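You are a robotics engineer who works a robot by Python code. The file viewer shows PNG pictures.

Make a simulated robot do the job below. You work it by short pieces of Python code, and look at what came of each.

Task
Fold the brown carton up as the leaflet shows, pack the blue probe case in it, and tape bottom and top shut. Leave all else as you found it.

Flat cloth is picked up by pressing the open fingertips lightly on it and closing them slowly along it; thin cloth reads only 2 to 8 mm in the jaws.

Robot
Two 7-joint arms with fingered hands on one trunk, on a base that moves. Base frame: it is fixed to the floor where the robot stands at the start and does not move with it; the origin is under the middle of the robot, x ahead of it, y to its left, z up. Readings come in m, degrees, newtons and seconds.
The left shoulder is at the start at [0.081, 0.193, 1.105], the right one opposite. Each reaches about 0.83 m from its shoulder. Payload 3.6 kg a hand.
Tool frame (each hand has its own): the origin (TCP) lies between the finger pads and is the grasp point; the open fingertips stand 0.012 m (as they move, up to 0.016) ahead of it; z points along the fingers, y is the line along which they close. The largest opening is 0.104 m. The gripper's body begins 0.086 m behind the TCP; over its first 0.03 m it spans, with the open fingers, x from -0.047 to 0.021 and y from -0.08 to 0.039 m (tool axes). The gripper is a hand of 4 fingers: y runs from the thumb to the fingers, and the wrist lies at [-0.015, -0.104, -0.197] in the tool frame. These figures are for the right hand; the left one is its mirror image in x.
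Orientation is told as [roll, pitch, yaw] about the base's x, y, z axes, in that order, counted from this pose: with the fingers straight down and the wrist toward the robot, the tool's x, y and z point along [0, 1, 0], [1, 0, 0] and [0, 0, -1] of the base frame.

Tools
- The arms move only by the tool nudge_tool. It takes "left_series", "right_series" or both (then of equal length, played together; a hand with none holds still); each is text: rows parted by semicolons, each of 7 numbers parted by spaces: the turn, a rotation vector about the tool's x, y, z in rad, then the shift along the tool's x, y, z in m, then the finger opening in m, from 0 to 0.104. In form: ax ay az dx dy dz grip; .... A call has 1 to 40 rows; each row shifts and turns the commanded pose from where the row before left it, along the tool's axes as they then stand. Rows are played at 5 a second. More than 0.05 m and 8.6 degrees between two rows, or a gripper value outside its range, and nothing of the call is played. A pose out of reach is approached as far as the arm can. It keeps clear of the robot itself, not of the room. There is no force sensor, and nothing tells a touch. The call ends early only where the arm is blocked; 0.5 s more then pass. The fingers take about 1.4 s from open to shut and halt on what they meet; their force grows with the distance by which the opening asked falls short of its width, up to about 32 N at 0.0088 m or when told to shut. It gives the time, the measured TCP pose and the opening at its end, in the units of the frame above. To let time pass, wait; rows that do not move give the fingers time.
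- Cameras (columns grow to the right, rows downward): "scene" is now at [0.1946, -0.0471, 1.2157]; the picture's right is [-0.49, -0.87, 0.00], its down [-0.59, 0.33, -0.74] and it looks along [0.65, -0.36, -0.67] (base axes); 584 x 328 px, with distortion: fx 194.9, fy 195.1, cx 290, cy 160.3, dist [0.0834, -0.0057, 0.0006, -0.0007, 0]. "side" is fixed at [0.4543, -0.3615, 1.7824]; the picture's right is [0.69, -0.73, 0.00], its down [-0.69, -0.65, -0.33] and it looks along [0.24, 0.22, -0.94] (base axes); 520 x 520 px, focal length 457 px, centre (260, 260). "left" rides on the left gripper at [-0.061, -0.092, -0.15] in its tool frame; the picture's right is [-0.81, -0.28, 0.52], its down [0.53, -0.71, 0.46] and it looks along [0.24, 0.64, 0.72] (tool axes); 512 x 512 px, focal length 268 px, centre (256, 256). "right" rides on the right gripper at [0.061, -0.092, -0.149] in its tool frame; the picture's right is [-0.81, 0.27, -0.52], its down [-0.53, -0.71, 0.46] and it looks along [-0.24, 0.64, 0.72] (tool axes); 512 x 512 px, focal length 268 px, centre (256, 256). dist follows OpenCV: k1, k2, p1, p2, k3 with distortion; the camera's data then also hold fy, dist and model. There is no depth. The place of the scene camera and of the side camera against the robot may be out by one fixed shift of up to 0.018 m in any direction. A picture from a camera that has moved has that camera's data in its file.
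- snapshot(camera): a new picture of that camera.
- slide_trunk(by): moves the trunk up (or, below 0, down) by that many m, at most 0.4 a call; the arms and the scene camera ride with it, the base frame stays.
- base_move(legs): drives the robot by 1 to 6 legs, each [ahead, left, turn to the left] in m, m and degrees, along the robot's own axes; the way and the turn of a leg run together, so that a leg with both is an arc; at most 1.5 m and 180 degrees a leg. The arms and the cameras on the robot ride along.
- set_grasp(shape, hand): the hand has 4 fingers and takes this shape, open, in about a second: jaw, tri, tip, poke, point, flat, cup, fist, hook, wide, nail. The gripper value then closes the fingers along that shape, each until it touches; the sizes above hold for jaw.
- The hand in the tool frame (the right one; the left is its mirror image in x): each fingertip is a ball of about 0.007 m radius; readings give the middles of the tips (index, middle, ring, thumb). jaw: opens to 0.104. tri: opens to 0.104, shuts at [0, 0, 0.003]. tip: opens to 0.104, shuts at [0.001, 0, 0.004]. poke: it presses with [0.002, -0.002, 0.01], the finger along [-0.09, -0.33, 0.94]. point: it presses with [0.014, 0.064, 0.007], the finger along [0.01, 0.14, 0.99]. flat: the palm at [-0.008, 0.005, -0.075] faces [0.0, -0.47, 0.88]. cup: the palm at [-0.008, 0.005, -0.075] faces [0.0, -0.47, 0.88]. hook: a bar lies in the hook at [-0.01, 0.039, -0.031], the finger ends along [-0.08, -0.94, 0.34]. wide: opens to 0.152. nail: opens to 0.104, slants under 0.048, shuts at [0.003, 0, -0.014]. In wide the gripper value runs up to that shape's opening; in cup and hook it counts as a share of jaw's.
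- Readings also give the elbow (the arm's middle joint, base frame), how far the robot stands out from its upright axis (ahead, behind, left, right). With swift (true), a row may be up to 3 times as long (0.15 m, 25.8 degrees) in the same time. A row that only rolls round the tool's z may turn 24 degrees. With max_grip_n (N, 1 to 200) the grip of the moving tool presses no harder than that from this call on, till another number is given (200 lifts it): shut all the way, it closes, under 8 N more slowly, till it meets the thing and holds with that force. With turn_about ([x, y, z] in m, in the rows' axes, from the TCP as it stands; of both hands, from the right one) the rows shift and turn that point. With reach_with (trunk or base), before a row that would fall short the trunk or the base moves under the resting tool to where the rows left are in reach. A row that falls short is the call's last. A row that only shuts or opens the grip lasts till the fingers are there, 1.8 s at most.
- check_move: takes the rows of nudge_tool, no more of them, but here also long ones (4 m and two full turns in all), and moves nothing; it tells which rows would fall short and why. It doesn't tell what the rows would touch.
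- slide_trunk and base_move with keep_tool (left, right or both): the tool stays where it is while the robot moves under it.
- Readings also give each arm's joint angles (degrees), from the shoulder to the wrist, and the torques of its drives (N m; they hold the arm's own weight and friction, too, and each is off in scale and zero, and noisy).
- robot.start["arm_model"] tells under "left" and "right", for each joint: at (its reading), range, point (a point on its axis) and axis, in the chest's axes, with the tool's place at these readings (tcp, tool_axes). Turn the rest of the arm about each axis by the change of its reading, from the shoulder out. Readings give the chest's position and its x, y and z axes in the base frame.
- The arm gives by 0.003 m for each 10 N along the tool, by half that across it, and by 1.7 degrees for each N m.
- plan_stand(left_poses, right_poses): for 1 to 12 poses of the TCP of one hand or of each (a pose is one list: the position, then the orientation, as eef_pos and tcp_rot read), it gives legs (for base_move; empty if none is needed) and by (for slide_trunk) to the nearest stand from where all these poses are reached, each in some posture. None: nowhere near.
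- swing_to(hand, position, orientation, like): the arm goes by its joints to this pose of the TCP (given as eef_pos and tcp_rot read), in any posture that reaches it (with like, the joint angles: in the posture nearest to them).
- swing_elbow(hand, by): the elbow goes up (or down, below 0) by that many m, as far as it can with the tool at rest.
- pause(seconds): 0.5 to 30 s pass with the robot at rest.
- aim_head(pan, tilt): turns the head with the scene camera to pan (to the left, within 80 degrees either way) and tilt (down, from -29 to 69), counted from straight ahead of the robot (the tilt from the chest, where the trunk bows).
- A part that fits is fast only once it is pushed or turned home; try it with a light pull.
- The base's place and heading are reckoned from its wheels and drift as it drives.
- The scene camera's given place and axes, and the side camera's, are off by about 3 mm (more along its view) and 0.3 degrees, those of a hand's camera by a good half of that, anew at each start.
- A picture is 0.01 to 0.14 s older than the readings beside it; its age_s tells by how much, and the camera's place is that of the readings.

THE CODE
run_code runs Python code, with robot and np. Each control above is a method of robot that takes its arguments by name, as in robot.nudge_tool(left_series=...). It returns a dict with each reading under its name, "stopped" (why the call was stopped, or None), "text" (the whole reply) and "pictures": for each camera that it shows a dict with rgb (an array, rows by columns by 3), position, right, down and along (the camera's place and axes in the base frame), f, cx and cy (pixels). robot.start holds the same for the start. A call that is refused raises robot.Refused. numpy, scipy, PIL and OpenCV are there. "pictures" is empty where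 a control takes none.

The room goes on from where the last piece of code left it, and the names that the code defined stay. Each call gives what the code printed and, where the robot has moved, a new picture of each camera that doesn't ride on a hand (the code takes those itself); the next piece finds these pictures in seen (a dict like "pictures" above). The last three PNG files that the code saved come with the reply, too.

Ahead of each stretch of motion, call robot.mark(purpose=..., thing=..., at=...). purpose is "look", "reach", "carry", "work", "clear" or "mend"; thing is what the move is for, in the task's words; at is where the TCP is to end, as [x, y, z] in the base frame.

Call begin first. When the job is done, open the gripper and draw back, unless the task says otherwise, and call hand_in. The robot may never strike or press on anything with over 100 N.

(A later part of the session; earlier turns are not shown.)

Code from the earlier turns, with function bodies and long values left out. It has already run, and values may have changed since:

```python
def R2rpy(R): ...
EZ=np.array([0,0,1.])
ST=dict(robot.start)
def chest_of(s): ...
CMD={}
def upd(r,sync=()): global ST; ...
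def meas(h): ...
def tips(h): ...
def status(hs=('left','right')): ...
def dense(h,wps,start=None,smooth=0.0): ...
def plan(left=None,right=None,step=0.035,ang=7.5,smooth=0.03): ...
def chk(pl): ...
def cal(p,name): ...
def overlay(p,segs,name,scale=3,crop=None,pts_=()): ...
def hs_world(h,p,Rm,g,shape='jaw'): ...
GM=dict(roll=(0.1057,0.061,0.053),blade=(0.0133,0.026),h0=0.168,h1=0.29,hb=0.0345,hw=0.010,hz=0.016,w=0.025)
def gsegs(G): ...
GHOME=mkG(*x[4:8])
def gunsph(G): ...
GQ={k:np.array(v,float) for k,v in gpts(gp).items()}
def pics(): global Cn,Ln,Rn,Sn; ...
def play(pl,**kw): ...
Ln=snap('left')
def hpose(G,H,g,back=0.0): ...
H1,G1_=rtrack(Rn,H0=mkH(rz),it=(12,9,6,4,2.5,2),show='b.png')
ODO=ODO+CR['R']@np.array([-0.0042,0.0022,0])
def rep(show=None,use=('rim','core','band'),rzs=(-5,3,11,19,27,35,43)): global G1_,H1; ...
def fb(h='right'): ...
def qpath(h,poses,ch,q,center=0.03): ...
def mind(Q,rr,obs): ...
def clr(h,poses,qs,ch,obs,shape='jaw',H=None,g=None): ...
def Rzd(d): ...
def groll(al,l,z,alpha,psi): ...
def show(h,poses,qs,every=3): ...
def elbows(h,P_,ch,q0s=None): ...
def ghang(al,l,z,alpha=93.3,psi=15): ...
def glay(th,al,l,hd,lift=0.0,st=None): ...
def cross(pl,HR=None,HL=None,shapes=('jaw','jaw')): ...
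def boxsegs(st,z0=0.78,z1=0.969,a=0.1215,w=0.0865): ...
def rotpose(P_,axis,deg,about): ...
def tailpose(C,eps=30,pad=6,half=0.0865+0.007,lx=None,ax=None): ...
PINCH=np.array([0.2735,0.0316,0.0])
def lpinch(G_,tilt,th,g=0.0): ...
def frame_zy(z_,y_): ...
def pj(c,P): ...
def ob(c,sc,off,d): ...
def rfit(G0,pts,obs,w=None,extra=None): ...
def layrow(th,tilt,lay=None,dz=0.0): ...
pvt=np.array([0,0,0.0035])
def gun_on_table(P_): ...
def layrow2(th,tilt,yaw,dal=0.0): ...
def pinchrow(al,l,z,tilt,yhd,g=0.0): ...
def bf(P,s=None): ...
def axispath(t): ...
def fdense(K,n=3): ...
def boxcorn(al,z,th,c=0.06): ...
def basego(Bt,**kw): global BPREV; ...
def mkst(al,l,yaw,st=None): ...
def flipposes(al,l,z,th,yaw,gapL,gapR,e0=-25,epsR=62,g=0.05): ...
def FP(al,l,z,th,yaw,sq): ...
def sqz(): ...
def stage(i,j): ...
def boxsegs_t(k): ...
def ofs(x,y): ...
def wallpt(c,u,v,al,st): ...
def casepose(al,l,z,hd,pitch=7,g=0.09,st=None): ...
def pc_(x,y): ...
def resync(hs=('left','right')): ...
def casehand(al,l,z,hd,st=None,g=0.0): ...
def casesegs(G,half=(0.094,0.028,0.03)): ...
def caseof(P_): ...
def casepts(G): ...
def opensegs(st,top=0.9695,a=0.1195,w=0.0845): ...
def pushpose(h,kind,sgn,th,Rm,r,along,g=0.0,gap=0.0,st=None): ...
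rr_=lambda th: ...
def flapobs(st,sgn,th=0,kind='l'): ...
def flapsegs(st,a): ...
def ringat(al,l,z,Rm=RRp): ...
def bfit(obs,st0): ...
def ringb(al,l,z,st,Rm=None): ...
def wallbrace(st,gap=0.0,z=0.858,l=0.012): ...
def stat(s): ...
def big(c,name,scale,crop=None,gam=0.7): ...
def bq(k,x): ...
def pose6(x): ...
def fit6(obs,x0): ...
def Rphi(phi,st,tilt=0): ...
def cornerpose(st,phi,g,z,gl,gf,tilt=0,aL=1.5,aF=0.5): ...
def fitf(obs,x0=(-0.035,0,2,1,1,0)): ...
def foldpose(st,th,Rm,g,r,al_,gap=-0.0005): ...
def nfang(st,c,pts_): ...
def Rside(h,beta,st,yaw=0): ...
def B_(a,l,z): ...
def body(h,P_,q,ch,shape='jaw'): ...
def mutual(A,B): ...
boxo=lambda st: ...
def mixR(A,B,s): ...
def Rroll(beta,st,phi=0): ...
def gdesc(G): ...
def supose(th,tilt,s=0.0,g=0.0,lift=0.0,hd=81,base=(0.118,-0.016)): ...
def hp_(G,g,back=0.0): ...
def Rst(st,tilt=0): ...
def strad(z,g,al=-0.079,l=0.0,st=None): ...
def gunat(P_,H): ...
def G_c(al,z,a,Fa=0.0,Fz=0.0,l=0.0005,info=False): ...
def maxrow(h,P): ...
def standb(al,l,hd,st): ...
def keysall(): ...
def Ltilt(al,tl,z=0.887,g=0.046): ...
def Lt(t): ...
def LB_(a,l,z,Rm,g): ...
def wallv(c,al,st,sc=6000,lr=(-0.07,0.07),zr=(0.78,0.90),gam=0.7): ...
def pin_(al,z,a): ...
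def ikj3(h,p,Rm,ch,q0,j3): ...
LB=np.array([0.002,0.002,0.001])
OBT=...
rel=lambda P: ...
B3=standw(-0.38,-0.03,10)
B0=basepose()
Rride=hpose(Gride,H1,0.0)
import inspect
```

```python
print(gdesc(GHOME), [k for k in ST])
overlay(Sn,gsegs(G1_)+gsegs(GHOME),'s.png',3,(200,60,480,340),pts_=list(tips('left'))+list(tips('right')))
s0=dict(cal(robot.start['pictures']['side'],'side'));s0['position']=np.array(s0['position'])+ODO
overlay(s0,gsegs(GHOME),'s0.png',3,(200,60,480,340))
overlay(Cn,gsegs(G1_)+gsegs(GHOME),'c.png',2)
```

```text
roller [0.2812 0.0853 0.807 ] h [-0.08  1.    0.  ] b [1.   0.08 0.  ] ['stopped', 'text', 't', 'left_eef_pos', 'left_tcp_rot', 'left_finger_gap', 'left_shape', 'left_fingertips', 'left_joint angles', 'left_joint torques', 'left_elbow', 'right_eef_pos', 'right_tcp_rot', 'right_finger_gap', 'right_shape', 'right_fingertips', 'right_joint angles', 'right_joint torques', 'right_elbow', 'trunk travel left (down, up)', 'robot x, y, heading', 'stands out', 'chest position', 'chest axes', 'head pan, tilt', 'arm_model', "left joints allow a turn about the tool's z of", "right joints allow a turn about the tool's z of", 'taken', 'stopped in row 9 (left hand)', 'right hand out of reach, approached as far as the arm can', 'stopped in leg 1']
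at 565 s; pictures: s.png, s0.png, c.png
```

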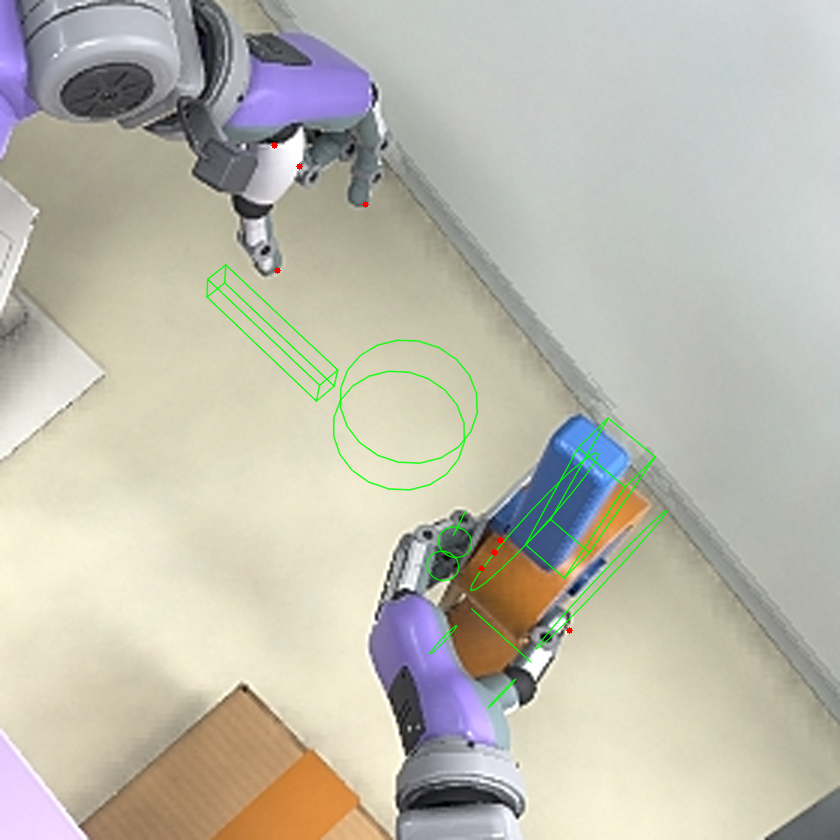

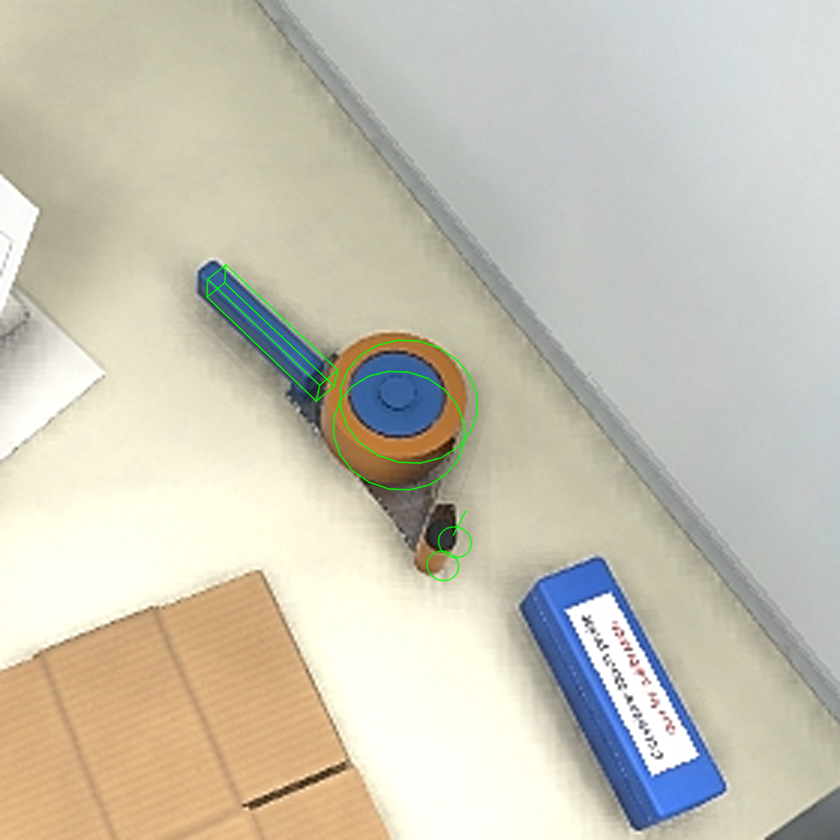

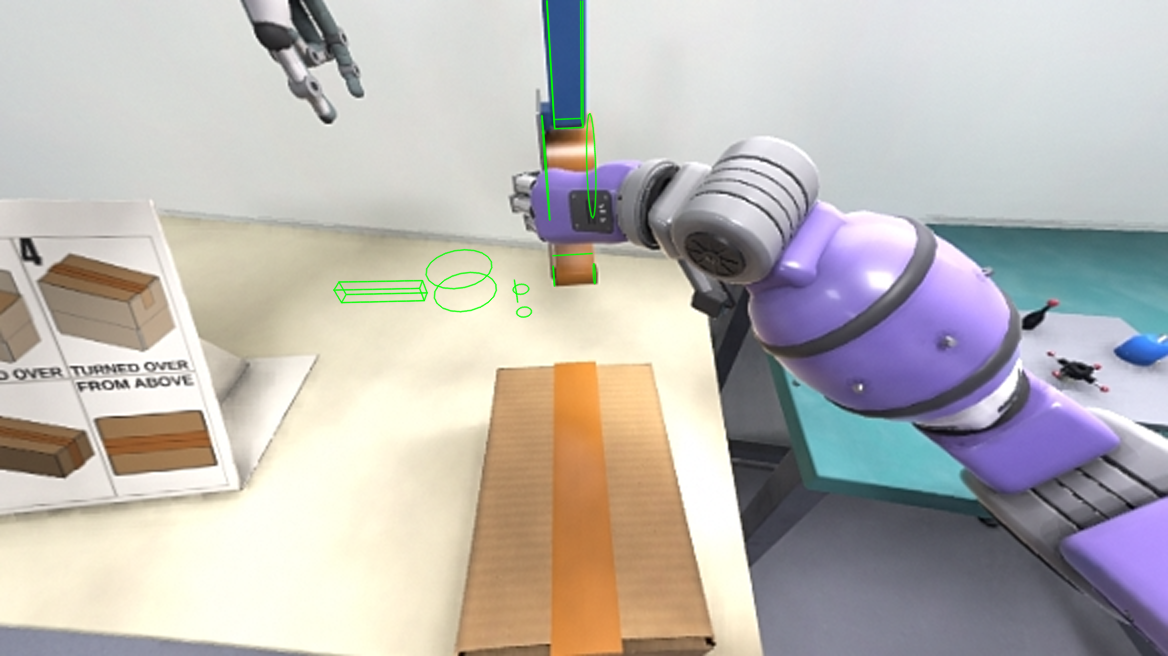

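```python
ODO=np.zeros(3)
pics()
def boxsegs(o):
    c_,R_,hs_=o
    C=[c_+R_@(np.array([a,b,d])*hs_) for a in(-1,1) for b in(-1,1) for d in(-1,1)]
    return [(C[i],C[j]) for i in range(8) for j in range(i) if bin(i^j).count('1')==1]
print(OBT['leaflet'])
```

```text
(array([0.71  , 0.2704, 0.9115]), array([[ 0.0619,  0.5128,  0.8564],
       [ 0.9981, -0.0278, -0.0531],
       [ 0.    ,  0.858 , -0.5136]]), array([0.22 , 0.152, 0.003]))
at 565 s; pictures: none, as the robot has not moved
```

```python
segs=boxsegs(OBT['leaflet'])+boxsegs(OBT['box'])+boxsegs(OBT['teal'])+boxsegs(OBT['table'])
overlay(Sn,segs+gsegs(G1_),'s.png',2)
overlay(Cn,segs,'c.png',2)
ch=chest_of(ST)
Gt=glay(62,0.277,0.045,95,0.003)
print(gdesc(Gt), 'butt',bf(Gt['p']+Gt['R']@PINCH))
PRt=hpose(Gt,H1,0.0)
print('right target',bf(PRt[0]),R2rpy(PRt[1]))
mR=meas('right')
# measured-frame path
Gmid={'p':G1_['p']*0.45+Gt['p']*0.55+EZ*0.03,'R':mixR(G1_['R'],Gt['R'],0.55)}
D=dense('right',[hpose(Gmid,H1,0.0),PRt],start=(mR[0],mR[1],0.0),smooth=0.03)
D=D[::8]+[D[-1]]
qs=qpath('right',D,ch,np.array(ST['right_joint angles']))
for P_,q in zip(D,qs): print(bf(P_[0]),np.round(q[0]),round(q[1],4),round(q[2],1))
print(clr('right',D,qs,ch,OBT,H=H1,g=0.041))
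print('elbow',bf(np.array(ST['right_elbow'])))
```

```text
roller [0.2795 0.0161 0.8057] h [-0.04  0.47  0.88] b [1.   0.09 0.  ] butt [0.2998 0.1468 1.0472]
right target [0.3028 0.0573 0.8803] [-68.1657  32.1037  87.9512]
[ 0.2125 -0.0009  1.0201] [ 75.  37. -43. 121.  34. -51. -56.] 0.0 23.0
[0.2232 0.0062 1.0105] [ 79.  37. -48. 118.  33. -52. -55.] 0.0 26.2
[0.2339 0.0132 1.0008] [ 83.  36. -52. 114.  33. -52. -55.] 0.0 29.5
[0.2445 0.0203 0.9911] [ 86.  34. -56. 111.  32. -53. -56.] 0.0 33.1
[0.2543 0.0267 0.9805] [ 88.  32. -59. 107.  32. -54. -57.] 0.0 36.6
[0.2629 0.0322 0.9686] [ 89.  30. -61. 104.  31. -54. -58.] 0.0 39.9
[0.2703 0.037  0.9555] [ 89.  29. -62. 101.  30. -54. -59.] 0.0 43.0
[0.2766 0.0409 0.9414] [ 89.  27. -63.  98.  29. -53. -60.] 0.0 46.0
[0.2828 0.0448 0.927 ] [ 89.  25. -64.  95.  28. -53. -61.] 0.0 48.4
[0.2889 0.0486 0.9127] [ 89.  24. -65.  92.  28. -53. -62.] 0.0 46.6
[0.2951 0.0525 0.8983] [ 88.  22. -66.  88.  27. -52. -64.] 0.0 44.7
[0.3012 0.0563 0.8839] [ 88.  20. -66.  84.  26. -51. -65.] 0.0 42.7
[0.3028 0.0573 0.8803] [ 88.  19. -66.  83.  26. -51. -65.] 0.0 42.2
{('hand', 'box'): (0.051, 11), ('arm', 'teal'): (0.038, 0), ('gun', 'table'): (0.008, 12)}
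elbow [-0.0686 -0.3497  0.964 ]
at 565 s; pictures: s.png, c.png
```

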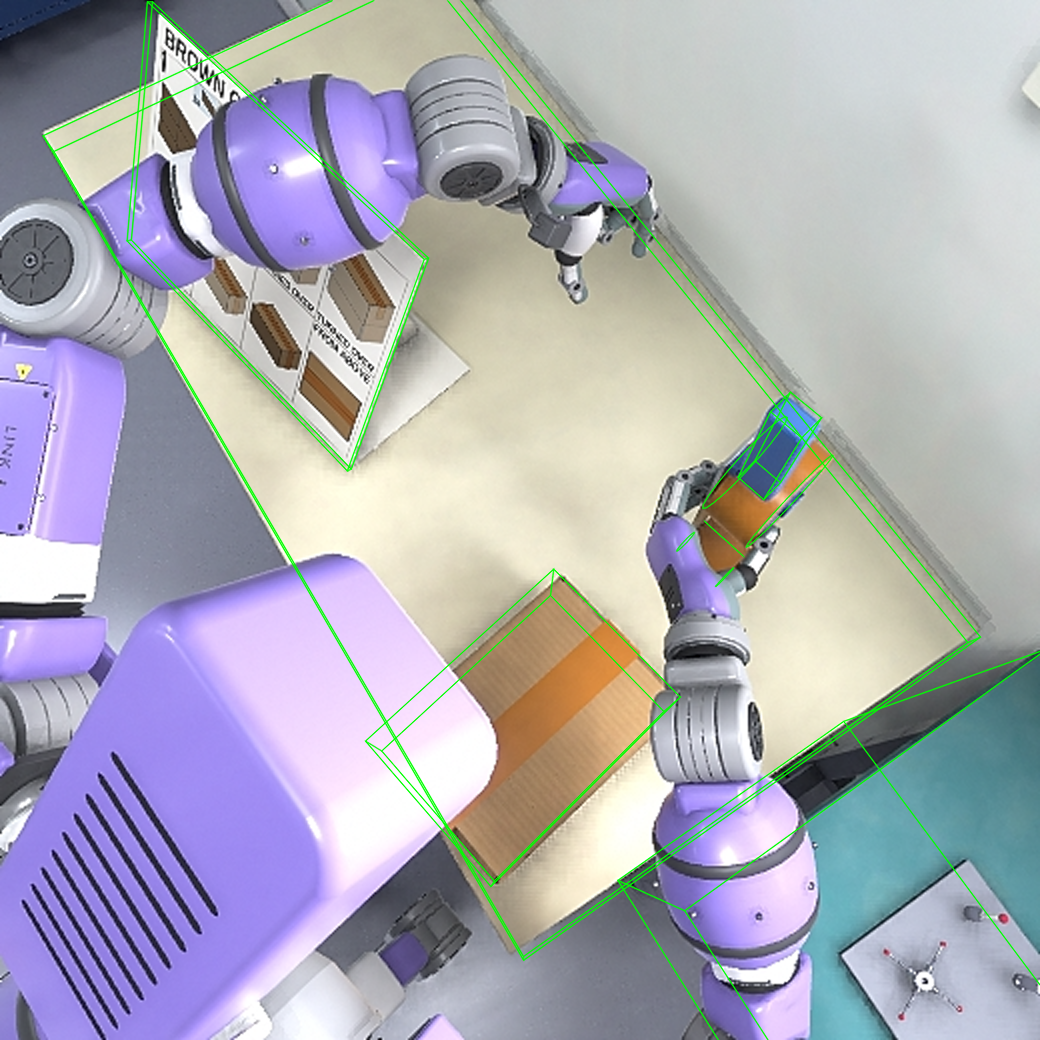

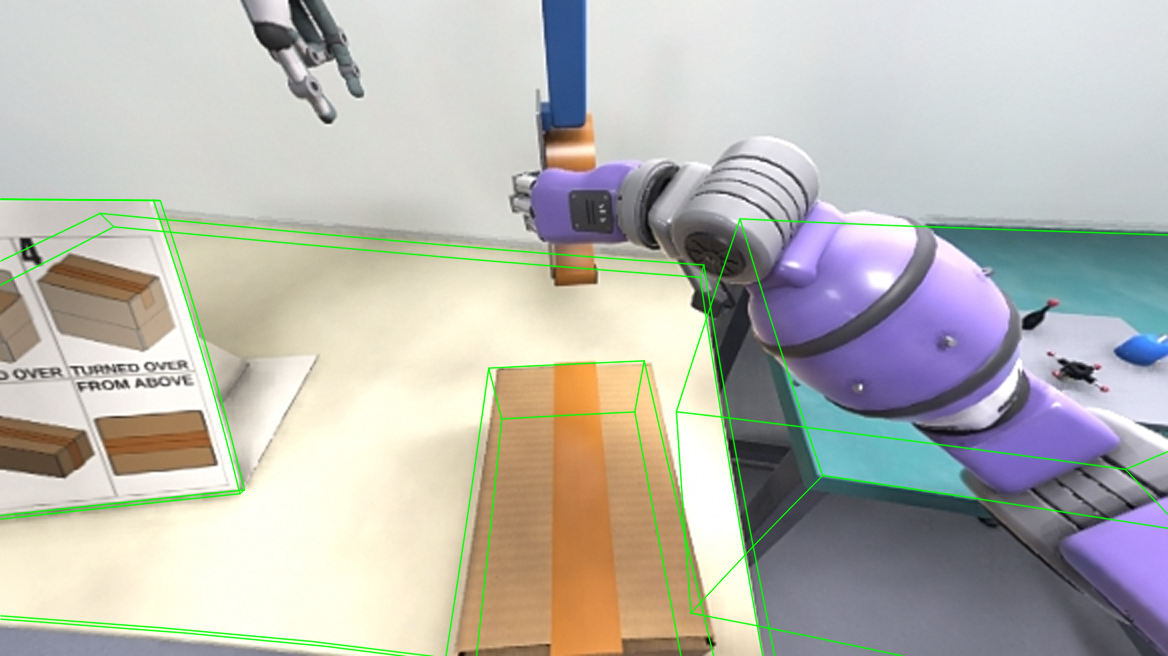

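```python
q0=np.array(ST['right_joint angles'])
for j3 in (-30,-40,-50,-60,-70):
    q=q0.copy();out=[]
    for P_ in D:
        r_=ikj3('right',P_[0],P_[1],ch,q,j3);q=r_[0];out.append(r_)
    print(j3,clr('right',D,out,ch,OBT,H=H1,g=0.041),np.round(q),[bf(x) for x in out[-1][3]][3])
# min-norm without centering
qs0=qpath('right',D,ch,q0,center=0.0)
print(np.round(qs0[-1][0]),clr('right',D,qs0,ch,OBT,H=H1,g=0.041))
base=(0.277,0.045)
SEQ=[(62,12,0),(40,5,0.01),(20,-12,0.025),(8,-24,0.034),(0,-30,0.038)]
Pp=supose(62,12,hd=95,base=base,g=0.055,lift=0.003)[1]
Ppre=(Pp[0]-Pp[1][:,2]*0.06,Pp[1],0.055)
print('left now',bf(meas('left')[0]),'pre',bf(Ppre[0]),R2rpy(Ppre[1]),'pinch',bf(Pp[0]))
DL=dense('left',[Ppre,Pp]+[supose(th,t,s,hd=95,base=base)[1] for th,t,s in SEQ[1:]])
DL=DL[::10]+[DL[-1]]
ql=qpath('left',DL,ch,np.array(ST['left_joint angles']))
for P_,q in zip(DL,ql): print(bf(P_[0]),np.round(q[0]),round(q[1],4),round(q[2],1),mind(*body('left',P_,q[0],ch,'tip'),{'leaflet':OBT['leaflet']}))
```

```text
-30 {('hand', 'box'): (0.051, 11), ('arm', 'box'): (0.001, 12), ('arm', 'teal'): (0.001, 4), ('gun', 'table'): (0.008, 12)} [ 68.   1. -30.  83.  13. -61. -98.] [-0.0787 -0.1787  0.9102]
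-40 {('hand', 'box'): (0.051, 11), ('arm', 'box'): (0.02, 12), ('arm', 'teal'): (0.001, 8), ('gun', 'table'): (0.008, 12)} [ 73.   8. -40.  83.  17. -59. -88.] [-0.0591 -0.2079  0.9265]
-50 {('hand', 'box'): (0.051, 11), ('arm', 'box'): (0.037, 12), ('arm', 'teal'): (0.011, 11), ('gun', 'table'): (0.008, 12)} [ 78.  13. -50.  83.  21. -56. -79.] [-0.0411 -0.2308  0.948 ]
-60 {('hand', 'box'): (0.051, 11), ('arm', 'box'): (0.052, 12), ('arm', 'teal'): (0.033, 12), ('gun', 'table'): (0.008, 12)} [ 84.  17. -60.  83.  24. -53. -71.] [-0.0251 -0.2476  0.9729]
-70 {('hand', 'box'): (0.051, 11), ('gun', 'table'): (0.008, 12)} [ 90.  20. -70.  83.  26. -50. -62.] [-0.0112 -0.2586  0.9996]
[ 83.  17. -58.  83.  23. -54. -72.] {('hand', 'box'): (0.051, 11), ('arm', 'box'): (0.049, 12), ('arm', 'teal'): (0.028, 11), ('gun', 'table'): (0.008, 12)}
left now [0.2341 0.2242 1.1065] pre [0.3003 0.1622 1.1103] [-12.    0.   -4.5] pinch [0.3014 0.1498 1.0517]
[0.2346 0.224  1.1077] [125.  40. -68.  77.  77. -78.  35.] 0.0 36.5 {'leaflet': 0.16}
[0.2492 0.2103 1.1083] [125.  36. -66.  73.  75. -79.  35.] 0.0 36.0 {'leaflet': 0.174}
[0.2638 0.1966 1.1088] [125.  32. -66.  69.  73. -79.  35.] 0.0 36.2 {'leaflet': 0.172}
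[0.2784 0.1828 1.1094] [125.  28. -66.  64.  72. -78.  35.] 0.0 36.5 {'leaflet': 0.171}
[0.293  0.1691 1.11  ] [126.  23. -65.  59.  70. -78.  34.] 0.0 37.0 {'leaflet': 0.172}
[0.3005 0.1602 1.1006] [125.  21. -65.  57.  69. -77.  34.] 0.0 38.0 {'leaflet': 0.168}
[0.3009 0.156  1.081 ] [122.  22. -65.  59.  67. -76.  35.] 0.0 39.3 {'leaflet': 0.158}
[0.3012 0.1519 1.0614] [120.  22. -66.  61.  66. -74.  37.] 0.0 40.8 {'leaflet': 0.148}
[0.3007 0.1583 1.0462] [119.  24. -66.  62.  65. -73.  37.] 0.0 41.7 {'leaflet': 0.139}
[0.2992 0.1753 1.0354] [117.  25. -66.  63.  65. -73.  35.] 0.0 42.2 {'leaflet': 0.13}
[0.2977 0.1922 1.0245] [116.  27. -66.  64.  64. -72.  34.] 0.0 42.7 {'leaflet': 0.12}
[0.2962 0.2092 1.0137] [115.  28. -66.  64.  64. -72.  32.] 0.0 43.2 {'leaflet': 0.111}
[0.2947 0.2261 1.0028] [114.  30. -65.  64.  63. -71.  30.] 0.0 43.9 {'leaflet': 0.102}
[0.2932 0.2431 0.992 ] [113.  31. -65.  64.  62. -70.  28.] 0.0 44.6 {'leaflet': 0.094}
[0.292  0.2578 0.9786] [111.  32. -65.  64.  61. -70.  27.] 0.0 45.1 {'leaflet': 0.087}
[0.2908 0.2709 0.9635] [110.  32. -66.  64.  58. -69.  26.] 0.0 45.5 {'leaflet': 0.08}
[0.2897 0.284  0.9484] [109.  33. -66.  64.  55. -69.  25.] 0.0 46.0 {'leaflet': 0.071}
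[0.2885 0.2972 0.9333] [107.  33. -66.  64.  52. -68.  24.] 0.0 46.5 {'leaflet': 0.062}
[0.2874 0.3103 0.9182] [105.  33. -66.  64.  49. -68.  23.] 0.0 47.1 {'leaflet': 0.053}
[0.2863 0.3226 0.9025] [104.  33. -66.  63.  45. -67.  23.] 0.0 47.8 {'leaflet': 0.045}
[0.2855 0.3316 0.8845] [102.  32. -66.  63.  40. -67.  23.] 0.0 48.3 {'leaflet': 0.04}
[0.2847 0.3406 0.8664] [ 99.  31. -65.  62.  35. -66.  22.] 0.0 48.9 {'leaflet': 0.037}
[0.284  0.3492 0.8482] [ 97.  30. -65.  60.  30. -65.  22.] 0.0 49.6 {'leaflet': 0.035}
[0.2835 0.3544 0.8278] [ 94.  28. -63.  58.  25. -64.  22.] 0.0 50.8 {'leaflet': 0.036}
[0.2831 0.3586 0.8115] [ 92.  26. -62.  56.  21. -63.  22.] 0.0 49.3 {'leaflet': 0.035}
at 565 s; pictures: none, as the robot has not moved
```

```python
offR=meas('right')[0]-CMD['right'][0]; dRR=meas('right')[1]@CMD['right'][1].T
def cmdR(P_): return (P_[0]-offR,dRR.T@P_[1],P_[2])
Gt=glay(62,0.277,0.045,95,0.005)
Gmid={'p':G1_['p']*0.45+Gt['p']*0.55+EZ*0.02,'R':mixR(G1_['R'],Gt['R'],0.6)}
Pp=supose(62,12,hd=95,base=base,g=0.055,lift=0.005)[1]
Ppre=(Pp[0]-Pp[1][:,2]*0.06,Pp[1],0.055)
pl=plan(left=[Ppre],right=[cmdR(hpose(Gmid,H1,0.0)),cmdR(hpose(Gt,H1,0.0))],step=0.018,ang=4)
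print(len(pl['left']))
for PL,PR in zip(pl['left'],pl['right']):
    G=gunat((PR[0]+offR,dRR@PR[1]),H1)
    A=hs_world('left',*PL,'tip')
    print(bf(G['p']),bf(G['p']+G['R']@PINCH),round(mutual(A,gunsph(G)),3),round(mutual(A,hs_world('right',PR[0],PR[1],0.041,'jaw')),3))
chk(pl)
```

```text
10
[ 0.2024 -0.0018  0.9229] [0.2154 0.0212 1.197 ] 0.154 0.161
[0.2129 0.0006 0.9119] [0.2267 0.0405 1.184 ] 0.14 0.153
[0.2233 0.003  0.9012] [0.2381 0.0596 1.1702] 0.122 0.147
[0.2333 0.0049 0.89  ] [0.2491 0.0781 1.1549] 0.099 0.145
[0.2423 0.0069 0.8777] [0.259  0.0936 1.1384] 0.079 0.145
[0.2504 0.0092 0.8641] [0.2678 0.1051 1.1216] 0.061 0.145
[0.2578 0.0109 0.8499] [0.2759 0.1157 1.1038] 0.044 0.149
[0.265  0.0126 0.8357] [0.2838 0.1262 1.0859] 0.032 0.155
[0.2723 0.0143 0.8217] [0.2918 0.1365 1.0676] 0.032 0.161
[0.2795 0.0161 0.8077] [0.2998 0.1468 1.0492] 0.042 0.161
check 10 rows: every row is in reach
left fingertips at the last pose, as now bent (base frame): [[0.931, -0.185, 1.108], [0.895, -0.163, 1.156], [0.893, -0.145, 1.161], [0.863, -0.179, 1.109]]
right fingertips at the last pose, as now bent (base frame): [[0.883, -0.261, 0.859], [0.89, -0.254, 0.872], [0.893, -0.246, 0.887], [0.882, -0.312, 0.896]]
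at 565 s; pictures: scene, side
```

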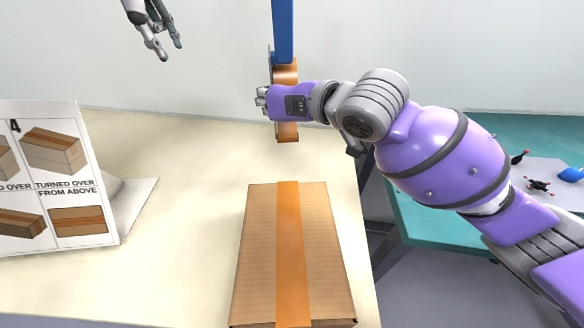

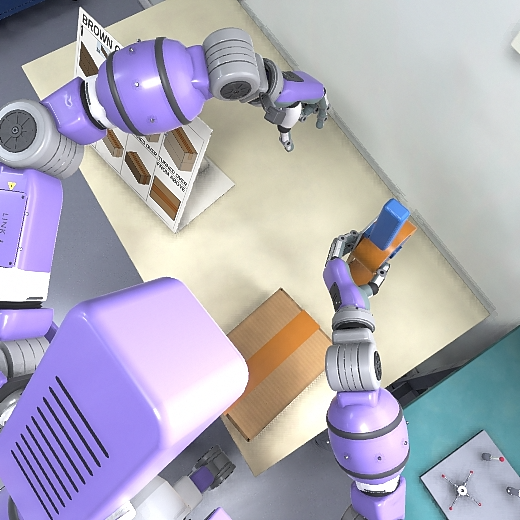

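```python
robot.mark(purpose='carry',thing='tape gun',at=pl['right'][-1][0].tolist())
r=robot.swing_elbow(hand='right',by=0.06);upd(r);print(r['stopped'],ST['right_joint angles'],bf(np.array(ST['right_elbow'])), (meas('right')[0]-CMD['right'][0]-offR).round(4))
if r['stopped'] is None and np.linalg.norm(meas('right')[0]-CMD['right'][0]-offR)<0.003:
    r=play(pl);print(r['stopped'])
status();print(bf(np.array(ST['right_elbow'])))
rep(rzs=(-2,3,8,13));print(gdesc(G1_),'butt',bf(G1_['p']+G1_['R']@PINCH))
overlay(Ln,gsegs(G1_),'l.png',2,pts_=list(tips('left')))
overlay(Rn,gsegs(G1_),'r.png',2)
overlay(Cn,gsegs(G1_),'c.png',4,(150,10,400,200))
```

```text
None [86.8, 44.3, -58.1, 120.7, 30.8, -44.8, -41.9] [-0.0517 -0.3855  1.0238] [-0.0001  0.0002  0.0001]
None
left pos [ 0.8966 -0.182   1.1118] rpy [-12.   -0.2  -4.2] err mm [-0.3 -0.8 -0.5] deg [-0.  -0.2  0.3] gap 0.0546
   q [137.7, 23.1, -92.1, 55.4, 90.3, -65.6, 35.6] tau [18.53, -1.23, 5.29, -0.04, 0.13, 0.48, 0.0]
right pos [ 0.8797 -0.2842  0.8818] rpy [-68.   32.2  88. ] err mm [ 1.4 -2.5 -1.5] deg [-0.5  0.3  0.1] gap 0.0411
   q [93.1, 20.9, -74.1, 83.6, 27.2, -49.0, -59.0] tau [21.51, -0.31, 11.16, 3.06, -1.17, 1.26, -0.07]
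t 569.1 base [0.1846, -0.2596, -1.3] chest [0.2406, -0.2633, 1.1514] [0.8649, -0.0216, -0.5015]
[-0.0081 -0.2614  1.0149]
F left [ 0.5 -0.  -0.7] right [-2.7 -0.7 -3.8] err mm L [-0.2 -0.8 -0.5] R [ 1.8 -2.3 -1.5] gap 0.0411 t 569.1
trk n {'rim': 37, 'core': 35, 'band': 14} rot(h,b,z) vs HE [-1.9  3.1  9.5] tcp in gun [ 0.0848  0.0261 -0.0006]
    roller [0.2775 0.015  0.8075] alpha 87.5 yaw 5.5 roll -29.0
roller [0.2775 0.015  0.8075] h [-0.04  0.48  0.87] b [ 1.    0.09 -0.01] butt [0.2986 0.1501 1.0465]
at 569 s; pictures: scene, side, l.png, r.png, c.png
```

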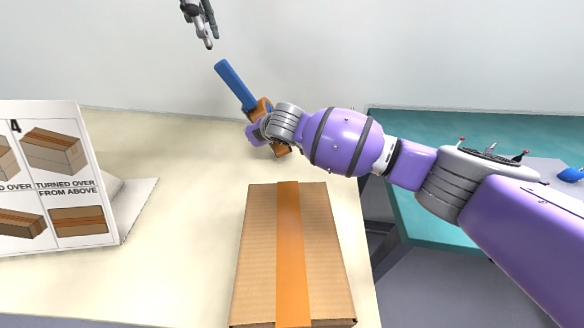

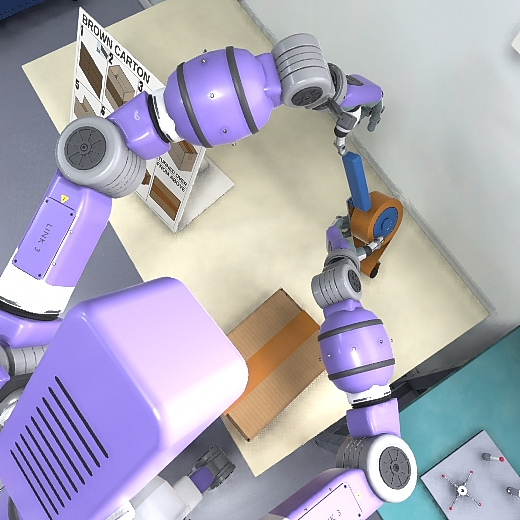

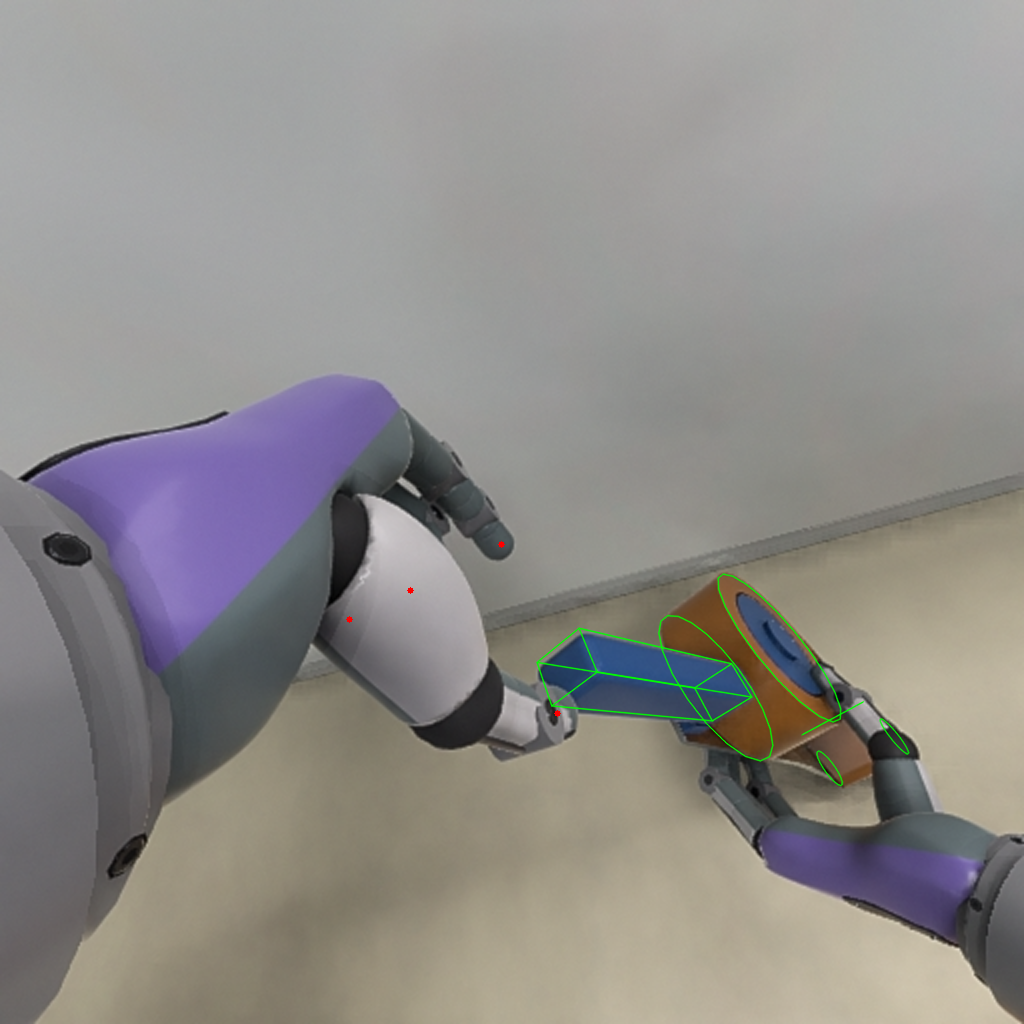

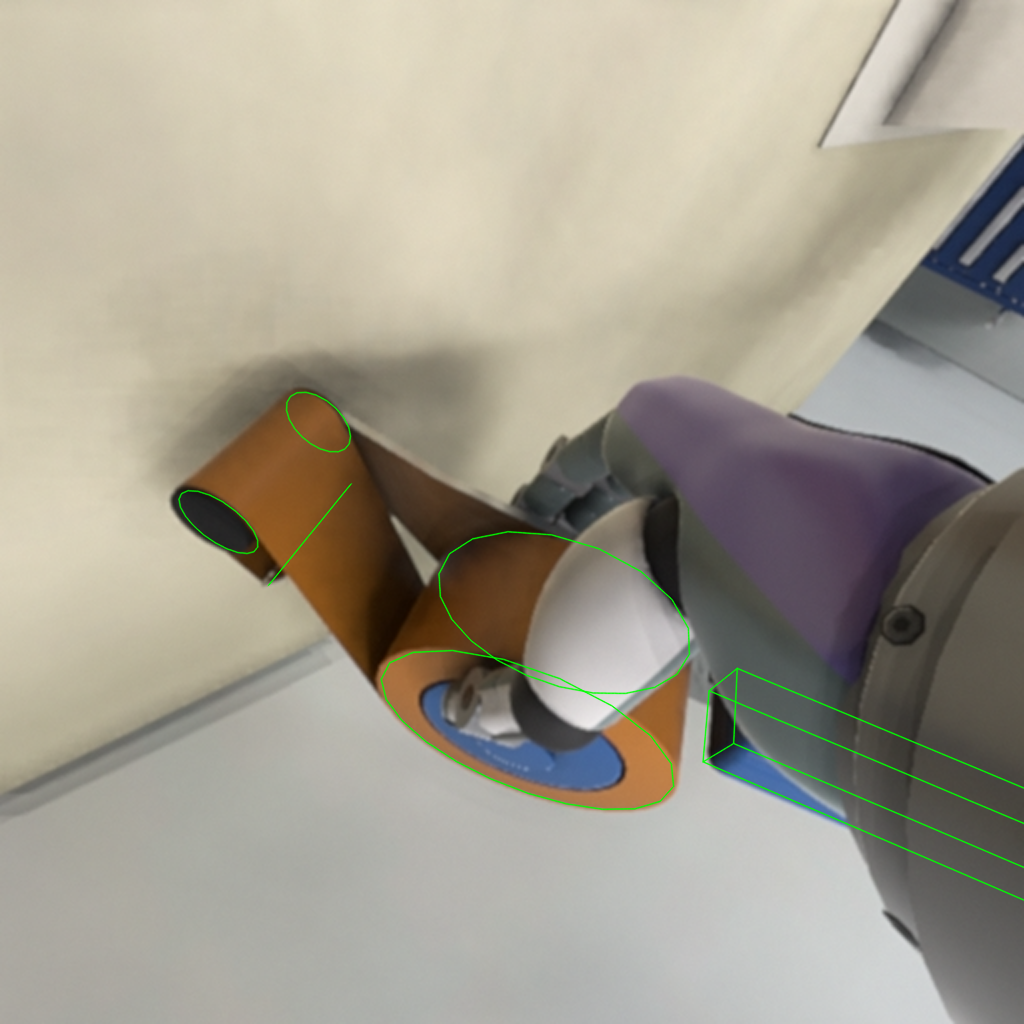

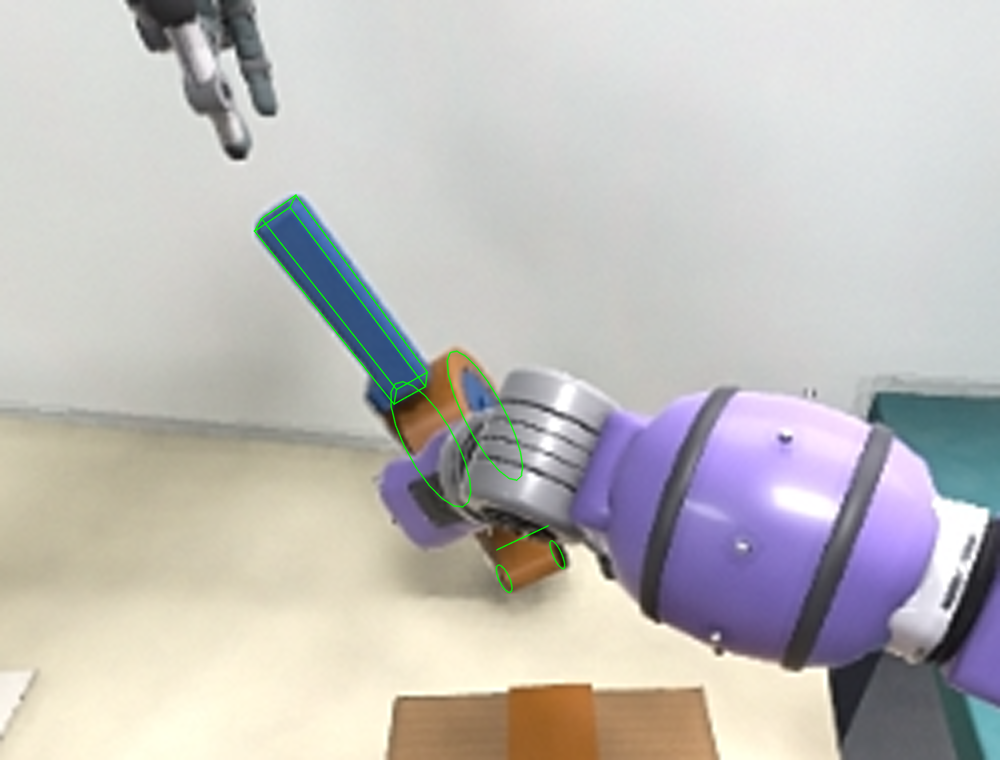

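```python
big(Ln,'l0.png',8,(250,295,380,375),0.6)
overlay(Ln,gsegs(G1_),'l.png',8,(250,295,380,375),pts_=[G1_['p']+G1_['R']@PINCH])
print(PINCH,pvt,LB,GM)
print(GQ)
```

```text
[0.2735 0.0316 0.    ] [0.     0.     0.0035] [0.002 0.002 0.001] {'roll': (0.1049, 0.0578, 0.0528), 'blade': (0.0121, 0.0241), 'h0': 0.1641, 'h1': 0.2928, 'hb': 0.0316, 'hw': 0.0099, 'hz': 0.0133, 'w': 0.025}
{'ro_t': array([ 0.    ,  0.    , -0.0255]), 'ro_b': array([0.    , 0.    , 0.0255]), 'bl_t': array([ 0.0121,  0.0241, -0.025 ]), 'rc_t': array([ 0.1049,  0.0578, -0.025 ]), 'he_tf': array([ 0.2928,  0.0415, -0.0133]), 'he_tn': array([ 0.2928,  0.0217, -0.0133]), 'he_bn': array([0.2928, 0.0217, 0.0133]), 'he_bf': array([0.2928, 0.0415, 0.0133]), 'hs_tf': array([ 0.1641,  0.0415, -0.0133]), 'hs_tn': array([ 0.1641,  0.0217, -0.0133]), 'hub': array([ 0.1049,  0.0578, -0.0285]), 'bl_b': array([0.0121, 0.0241, 0.025 ]), 'rf_t': array([-0.004 , -0.0115, -0.0255]), 'rf_b': array([-0.004 , -0.0115,  0.0255]), 'hs_bn': array([0.1641, 0.0217, 0.0133])}
at 569 s; pictures: l0.png, l.png
```

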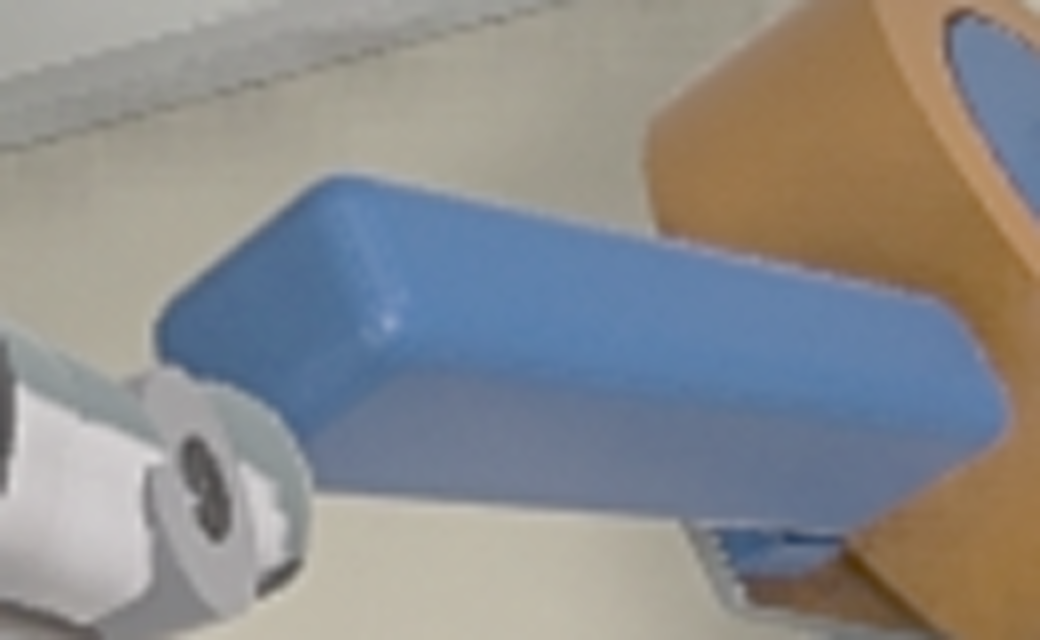

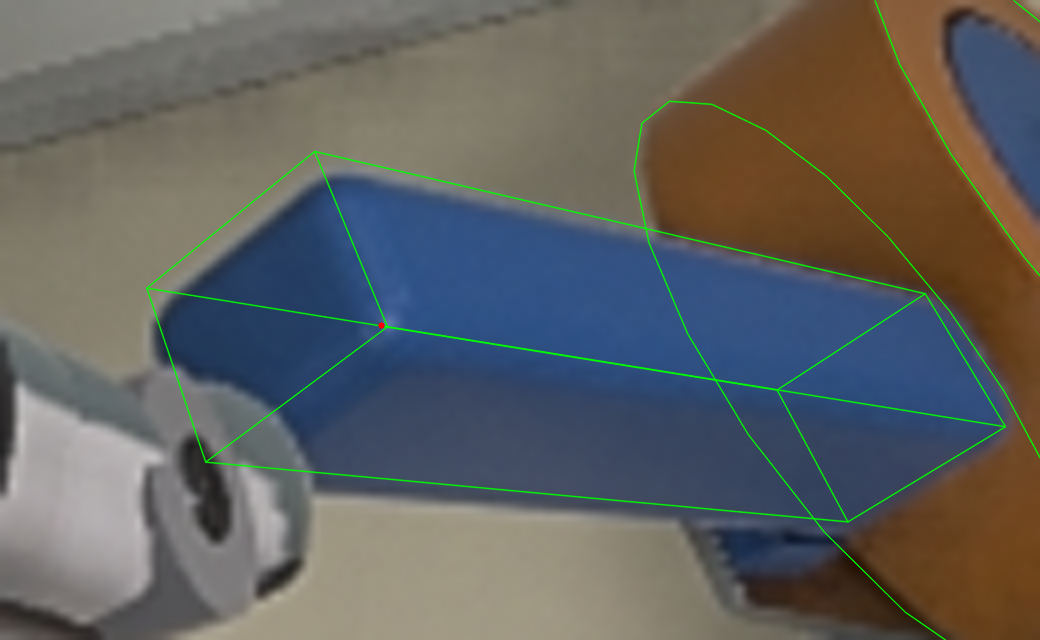

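```python
Pb=G1_['p']+G1_['R']@PINCH
dep=(Pb-Ln['position'])@np.array(Ln['along'])
dl=(1.0*np.array(Ln['right'])+2.5*np.array(Ln['down']))*dep/268
print(dep,(G1_['R'].T@dl*1000).round(1))
dz=-0.004
Rm=CMD['left'][1]
offL=meas('left')[0]-CMD['left'][0]
Ppin=(Pb+dl+EZ*dz-Rm@pvt-offL,Rm,0.045)
print(bf(Ppin[0]),bf(CMD['left'][0]),(Rm.T@(Ppin[0]-CMD['left'][0])).round(4))
pl=plan(left=[Ppin],right=[(CMD['right'][0]+EZ*dz,CMD['right'][1],0.0)],step=0.016,ang=4)
robot.mark(purpose='reach',thing='tape gun',at=Ppin[0].tolist())
r=play(pl);print(r['stopped'])
rep(rzs=(-2,3,8,13));print(gdesc(G1_),'butt',bf(G1_['p']+G1_['R']@PINCH))
print('tips in gun',((tips('left')-G1_['p'])@G1_['R']).round(4))
overlay(Ln,gsegs(G1_),'l.png',4,(180,200,440,420),pts_=list(tips('left')))
overlay(Cn,gsegs(G1_),'c.png',5,(170,10,340,180),pts_=list(tips('left')))
```

```text
0.2296120189259871 [-1.2 -1.7  0.9]
[0.297  0.1516 1.045 ] [0.3003 0.1622 1.1123] [ 0.0039 -0.0043  0.068 ]
None
F left [-0.2  0.   0.2] right [-2.6 -0.4 -3.9] err mm L [ 0.  -0.3 -0.4] R [ 3.9 -2.3 -1.2] gap 0.0411 t 570.5
trk n {'rim': 38, 'core': 35, 'band': 14} rot(h,b,z) vs HE [-2.   3.2  9.6] tcp in gun [0.0837 0.0269 0.0013]
    roller [0.2788 0.0138 0.8057] alpha 87.6 yaw 5.6 roll -28.9
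roller [0.2788 0.0138 0.8057] h [-0.04  0.48  0.88] b [ 1.    0.09 -0.01] butt [0.3003 0.1485 1.0449]
tips in gun [[ 0.2713  0.059   0.0044]
 [ 0.3226  0.0235 -0.0014]
 [ 0.3344  0.0201  0.0112]
 [ 0.2722 -0.0028  0.0034]]
at 570 s; pictures: scene, side, l.png, c.png
```

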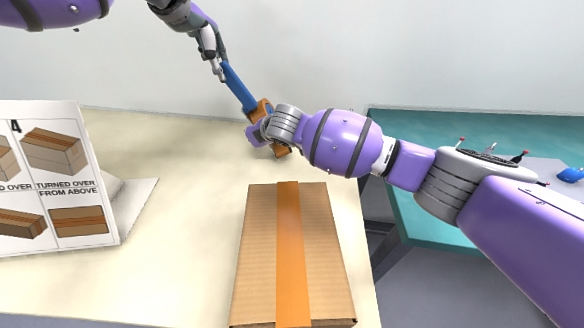

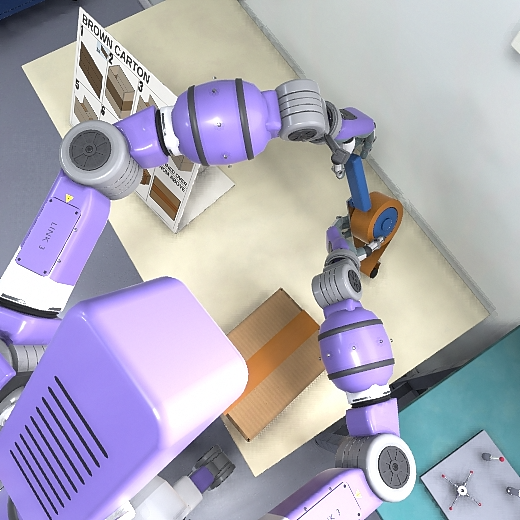

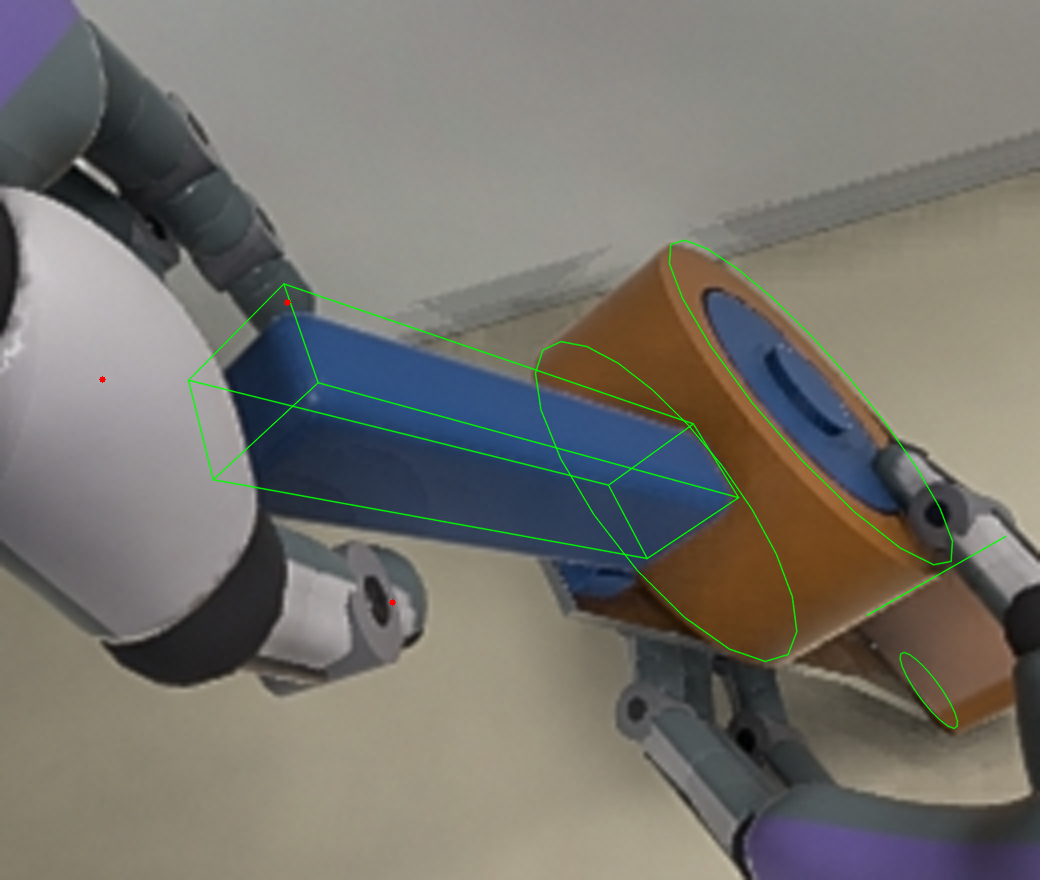

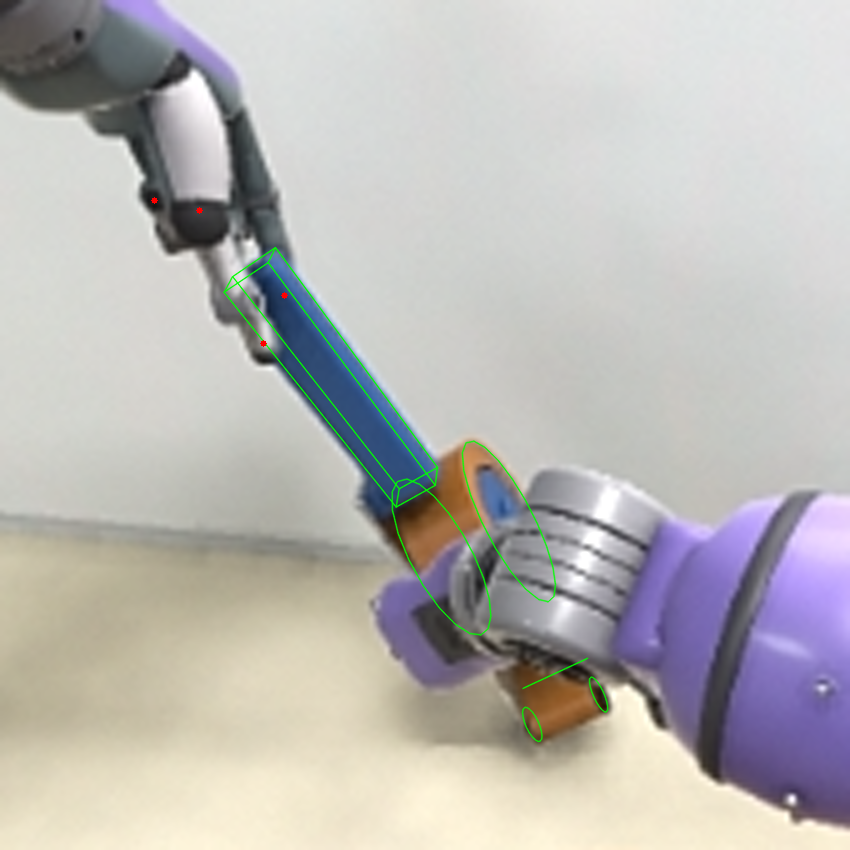

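```python
pL,RL,_=CMD['left'];pR,RR,_=CMD['right']
robot.mark(purpose='reach',thing='tape gun',at=(pL-EZ*0.002).tolist())
r=play({'left':[(pL-EZ*0.002,RL,0.036)],'right':[(pR-EZ*0.0025,RR,0.0)]})
r=play({'left':[(pL-EZ*0.002,RL,0.0)]},max_grip_n=24);print(r['stopped'],ST['left_finger_gap'])
rep(rzs=(-2,3,8,13));print(gdesc(G1_),'butt',bf(G1_['p']+G1_['R']@PINCH))
print('tips in gun',((tips('left')-G1_['p'])@G1_['R']).round(4))
big(Ln,'l.png',4,(180,200,440,420))
big(Cn,'c.png',5,(170,10,340,180))
big(Sn,'s.png',6,(300,100,430,300))
```

```text
None 0.0199
F left [-0.  -0.2 -0.7] right [-3.4 -0.7 -2.9] err mm L [ 0.8  0.7 -0.6] R [ 4.9 -1.7 -1.7] gap 0.0413 t 572.7
trk n {'rim': 38, 'core': 35, 'band': 14} rot(h,b,z) vs HE [-1.8  3.2 10.7] tcp in gun [0.0852 0.0278 0.0008]
    roller [0.2771 0.0144 0.8016] alpha 89.0 yaw 5.7 roll -28.7
roller [0.2771 0.0144 0.8016] h [-0.02  0.48  0.88] b [ 1.    0.08 -0.03] butt [0.3043 0.1485 1.0405]
tips in gun [[ 0.2753  0.0411  0.0033]
 [ 0.3296  0.0206 -0.0034]
 [ 0.342   0.0164  0.0096]
 [ 0.2747  0.0107  0.0033]]
at 573 s; pictures: scene, side, l.png, c.png, s.png
```

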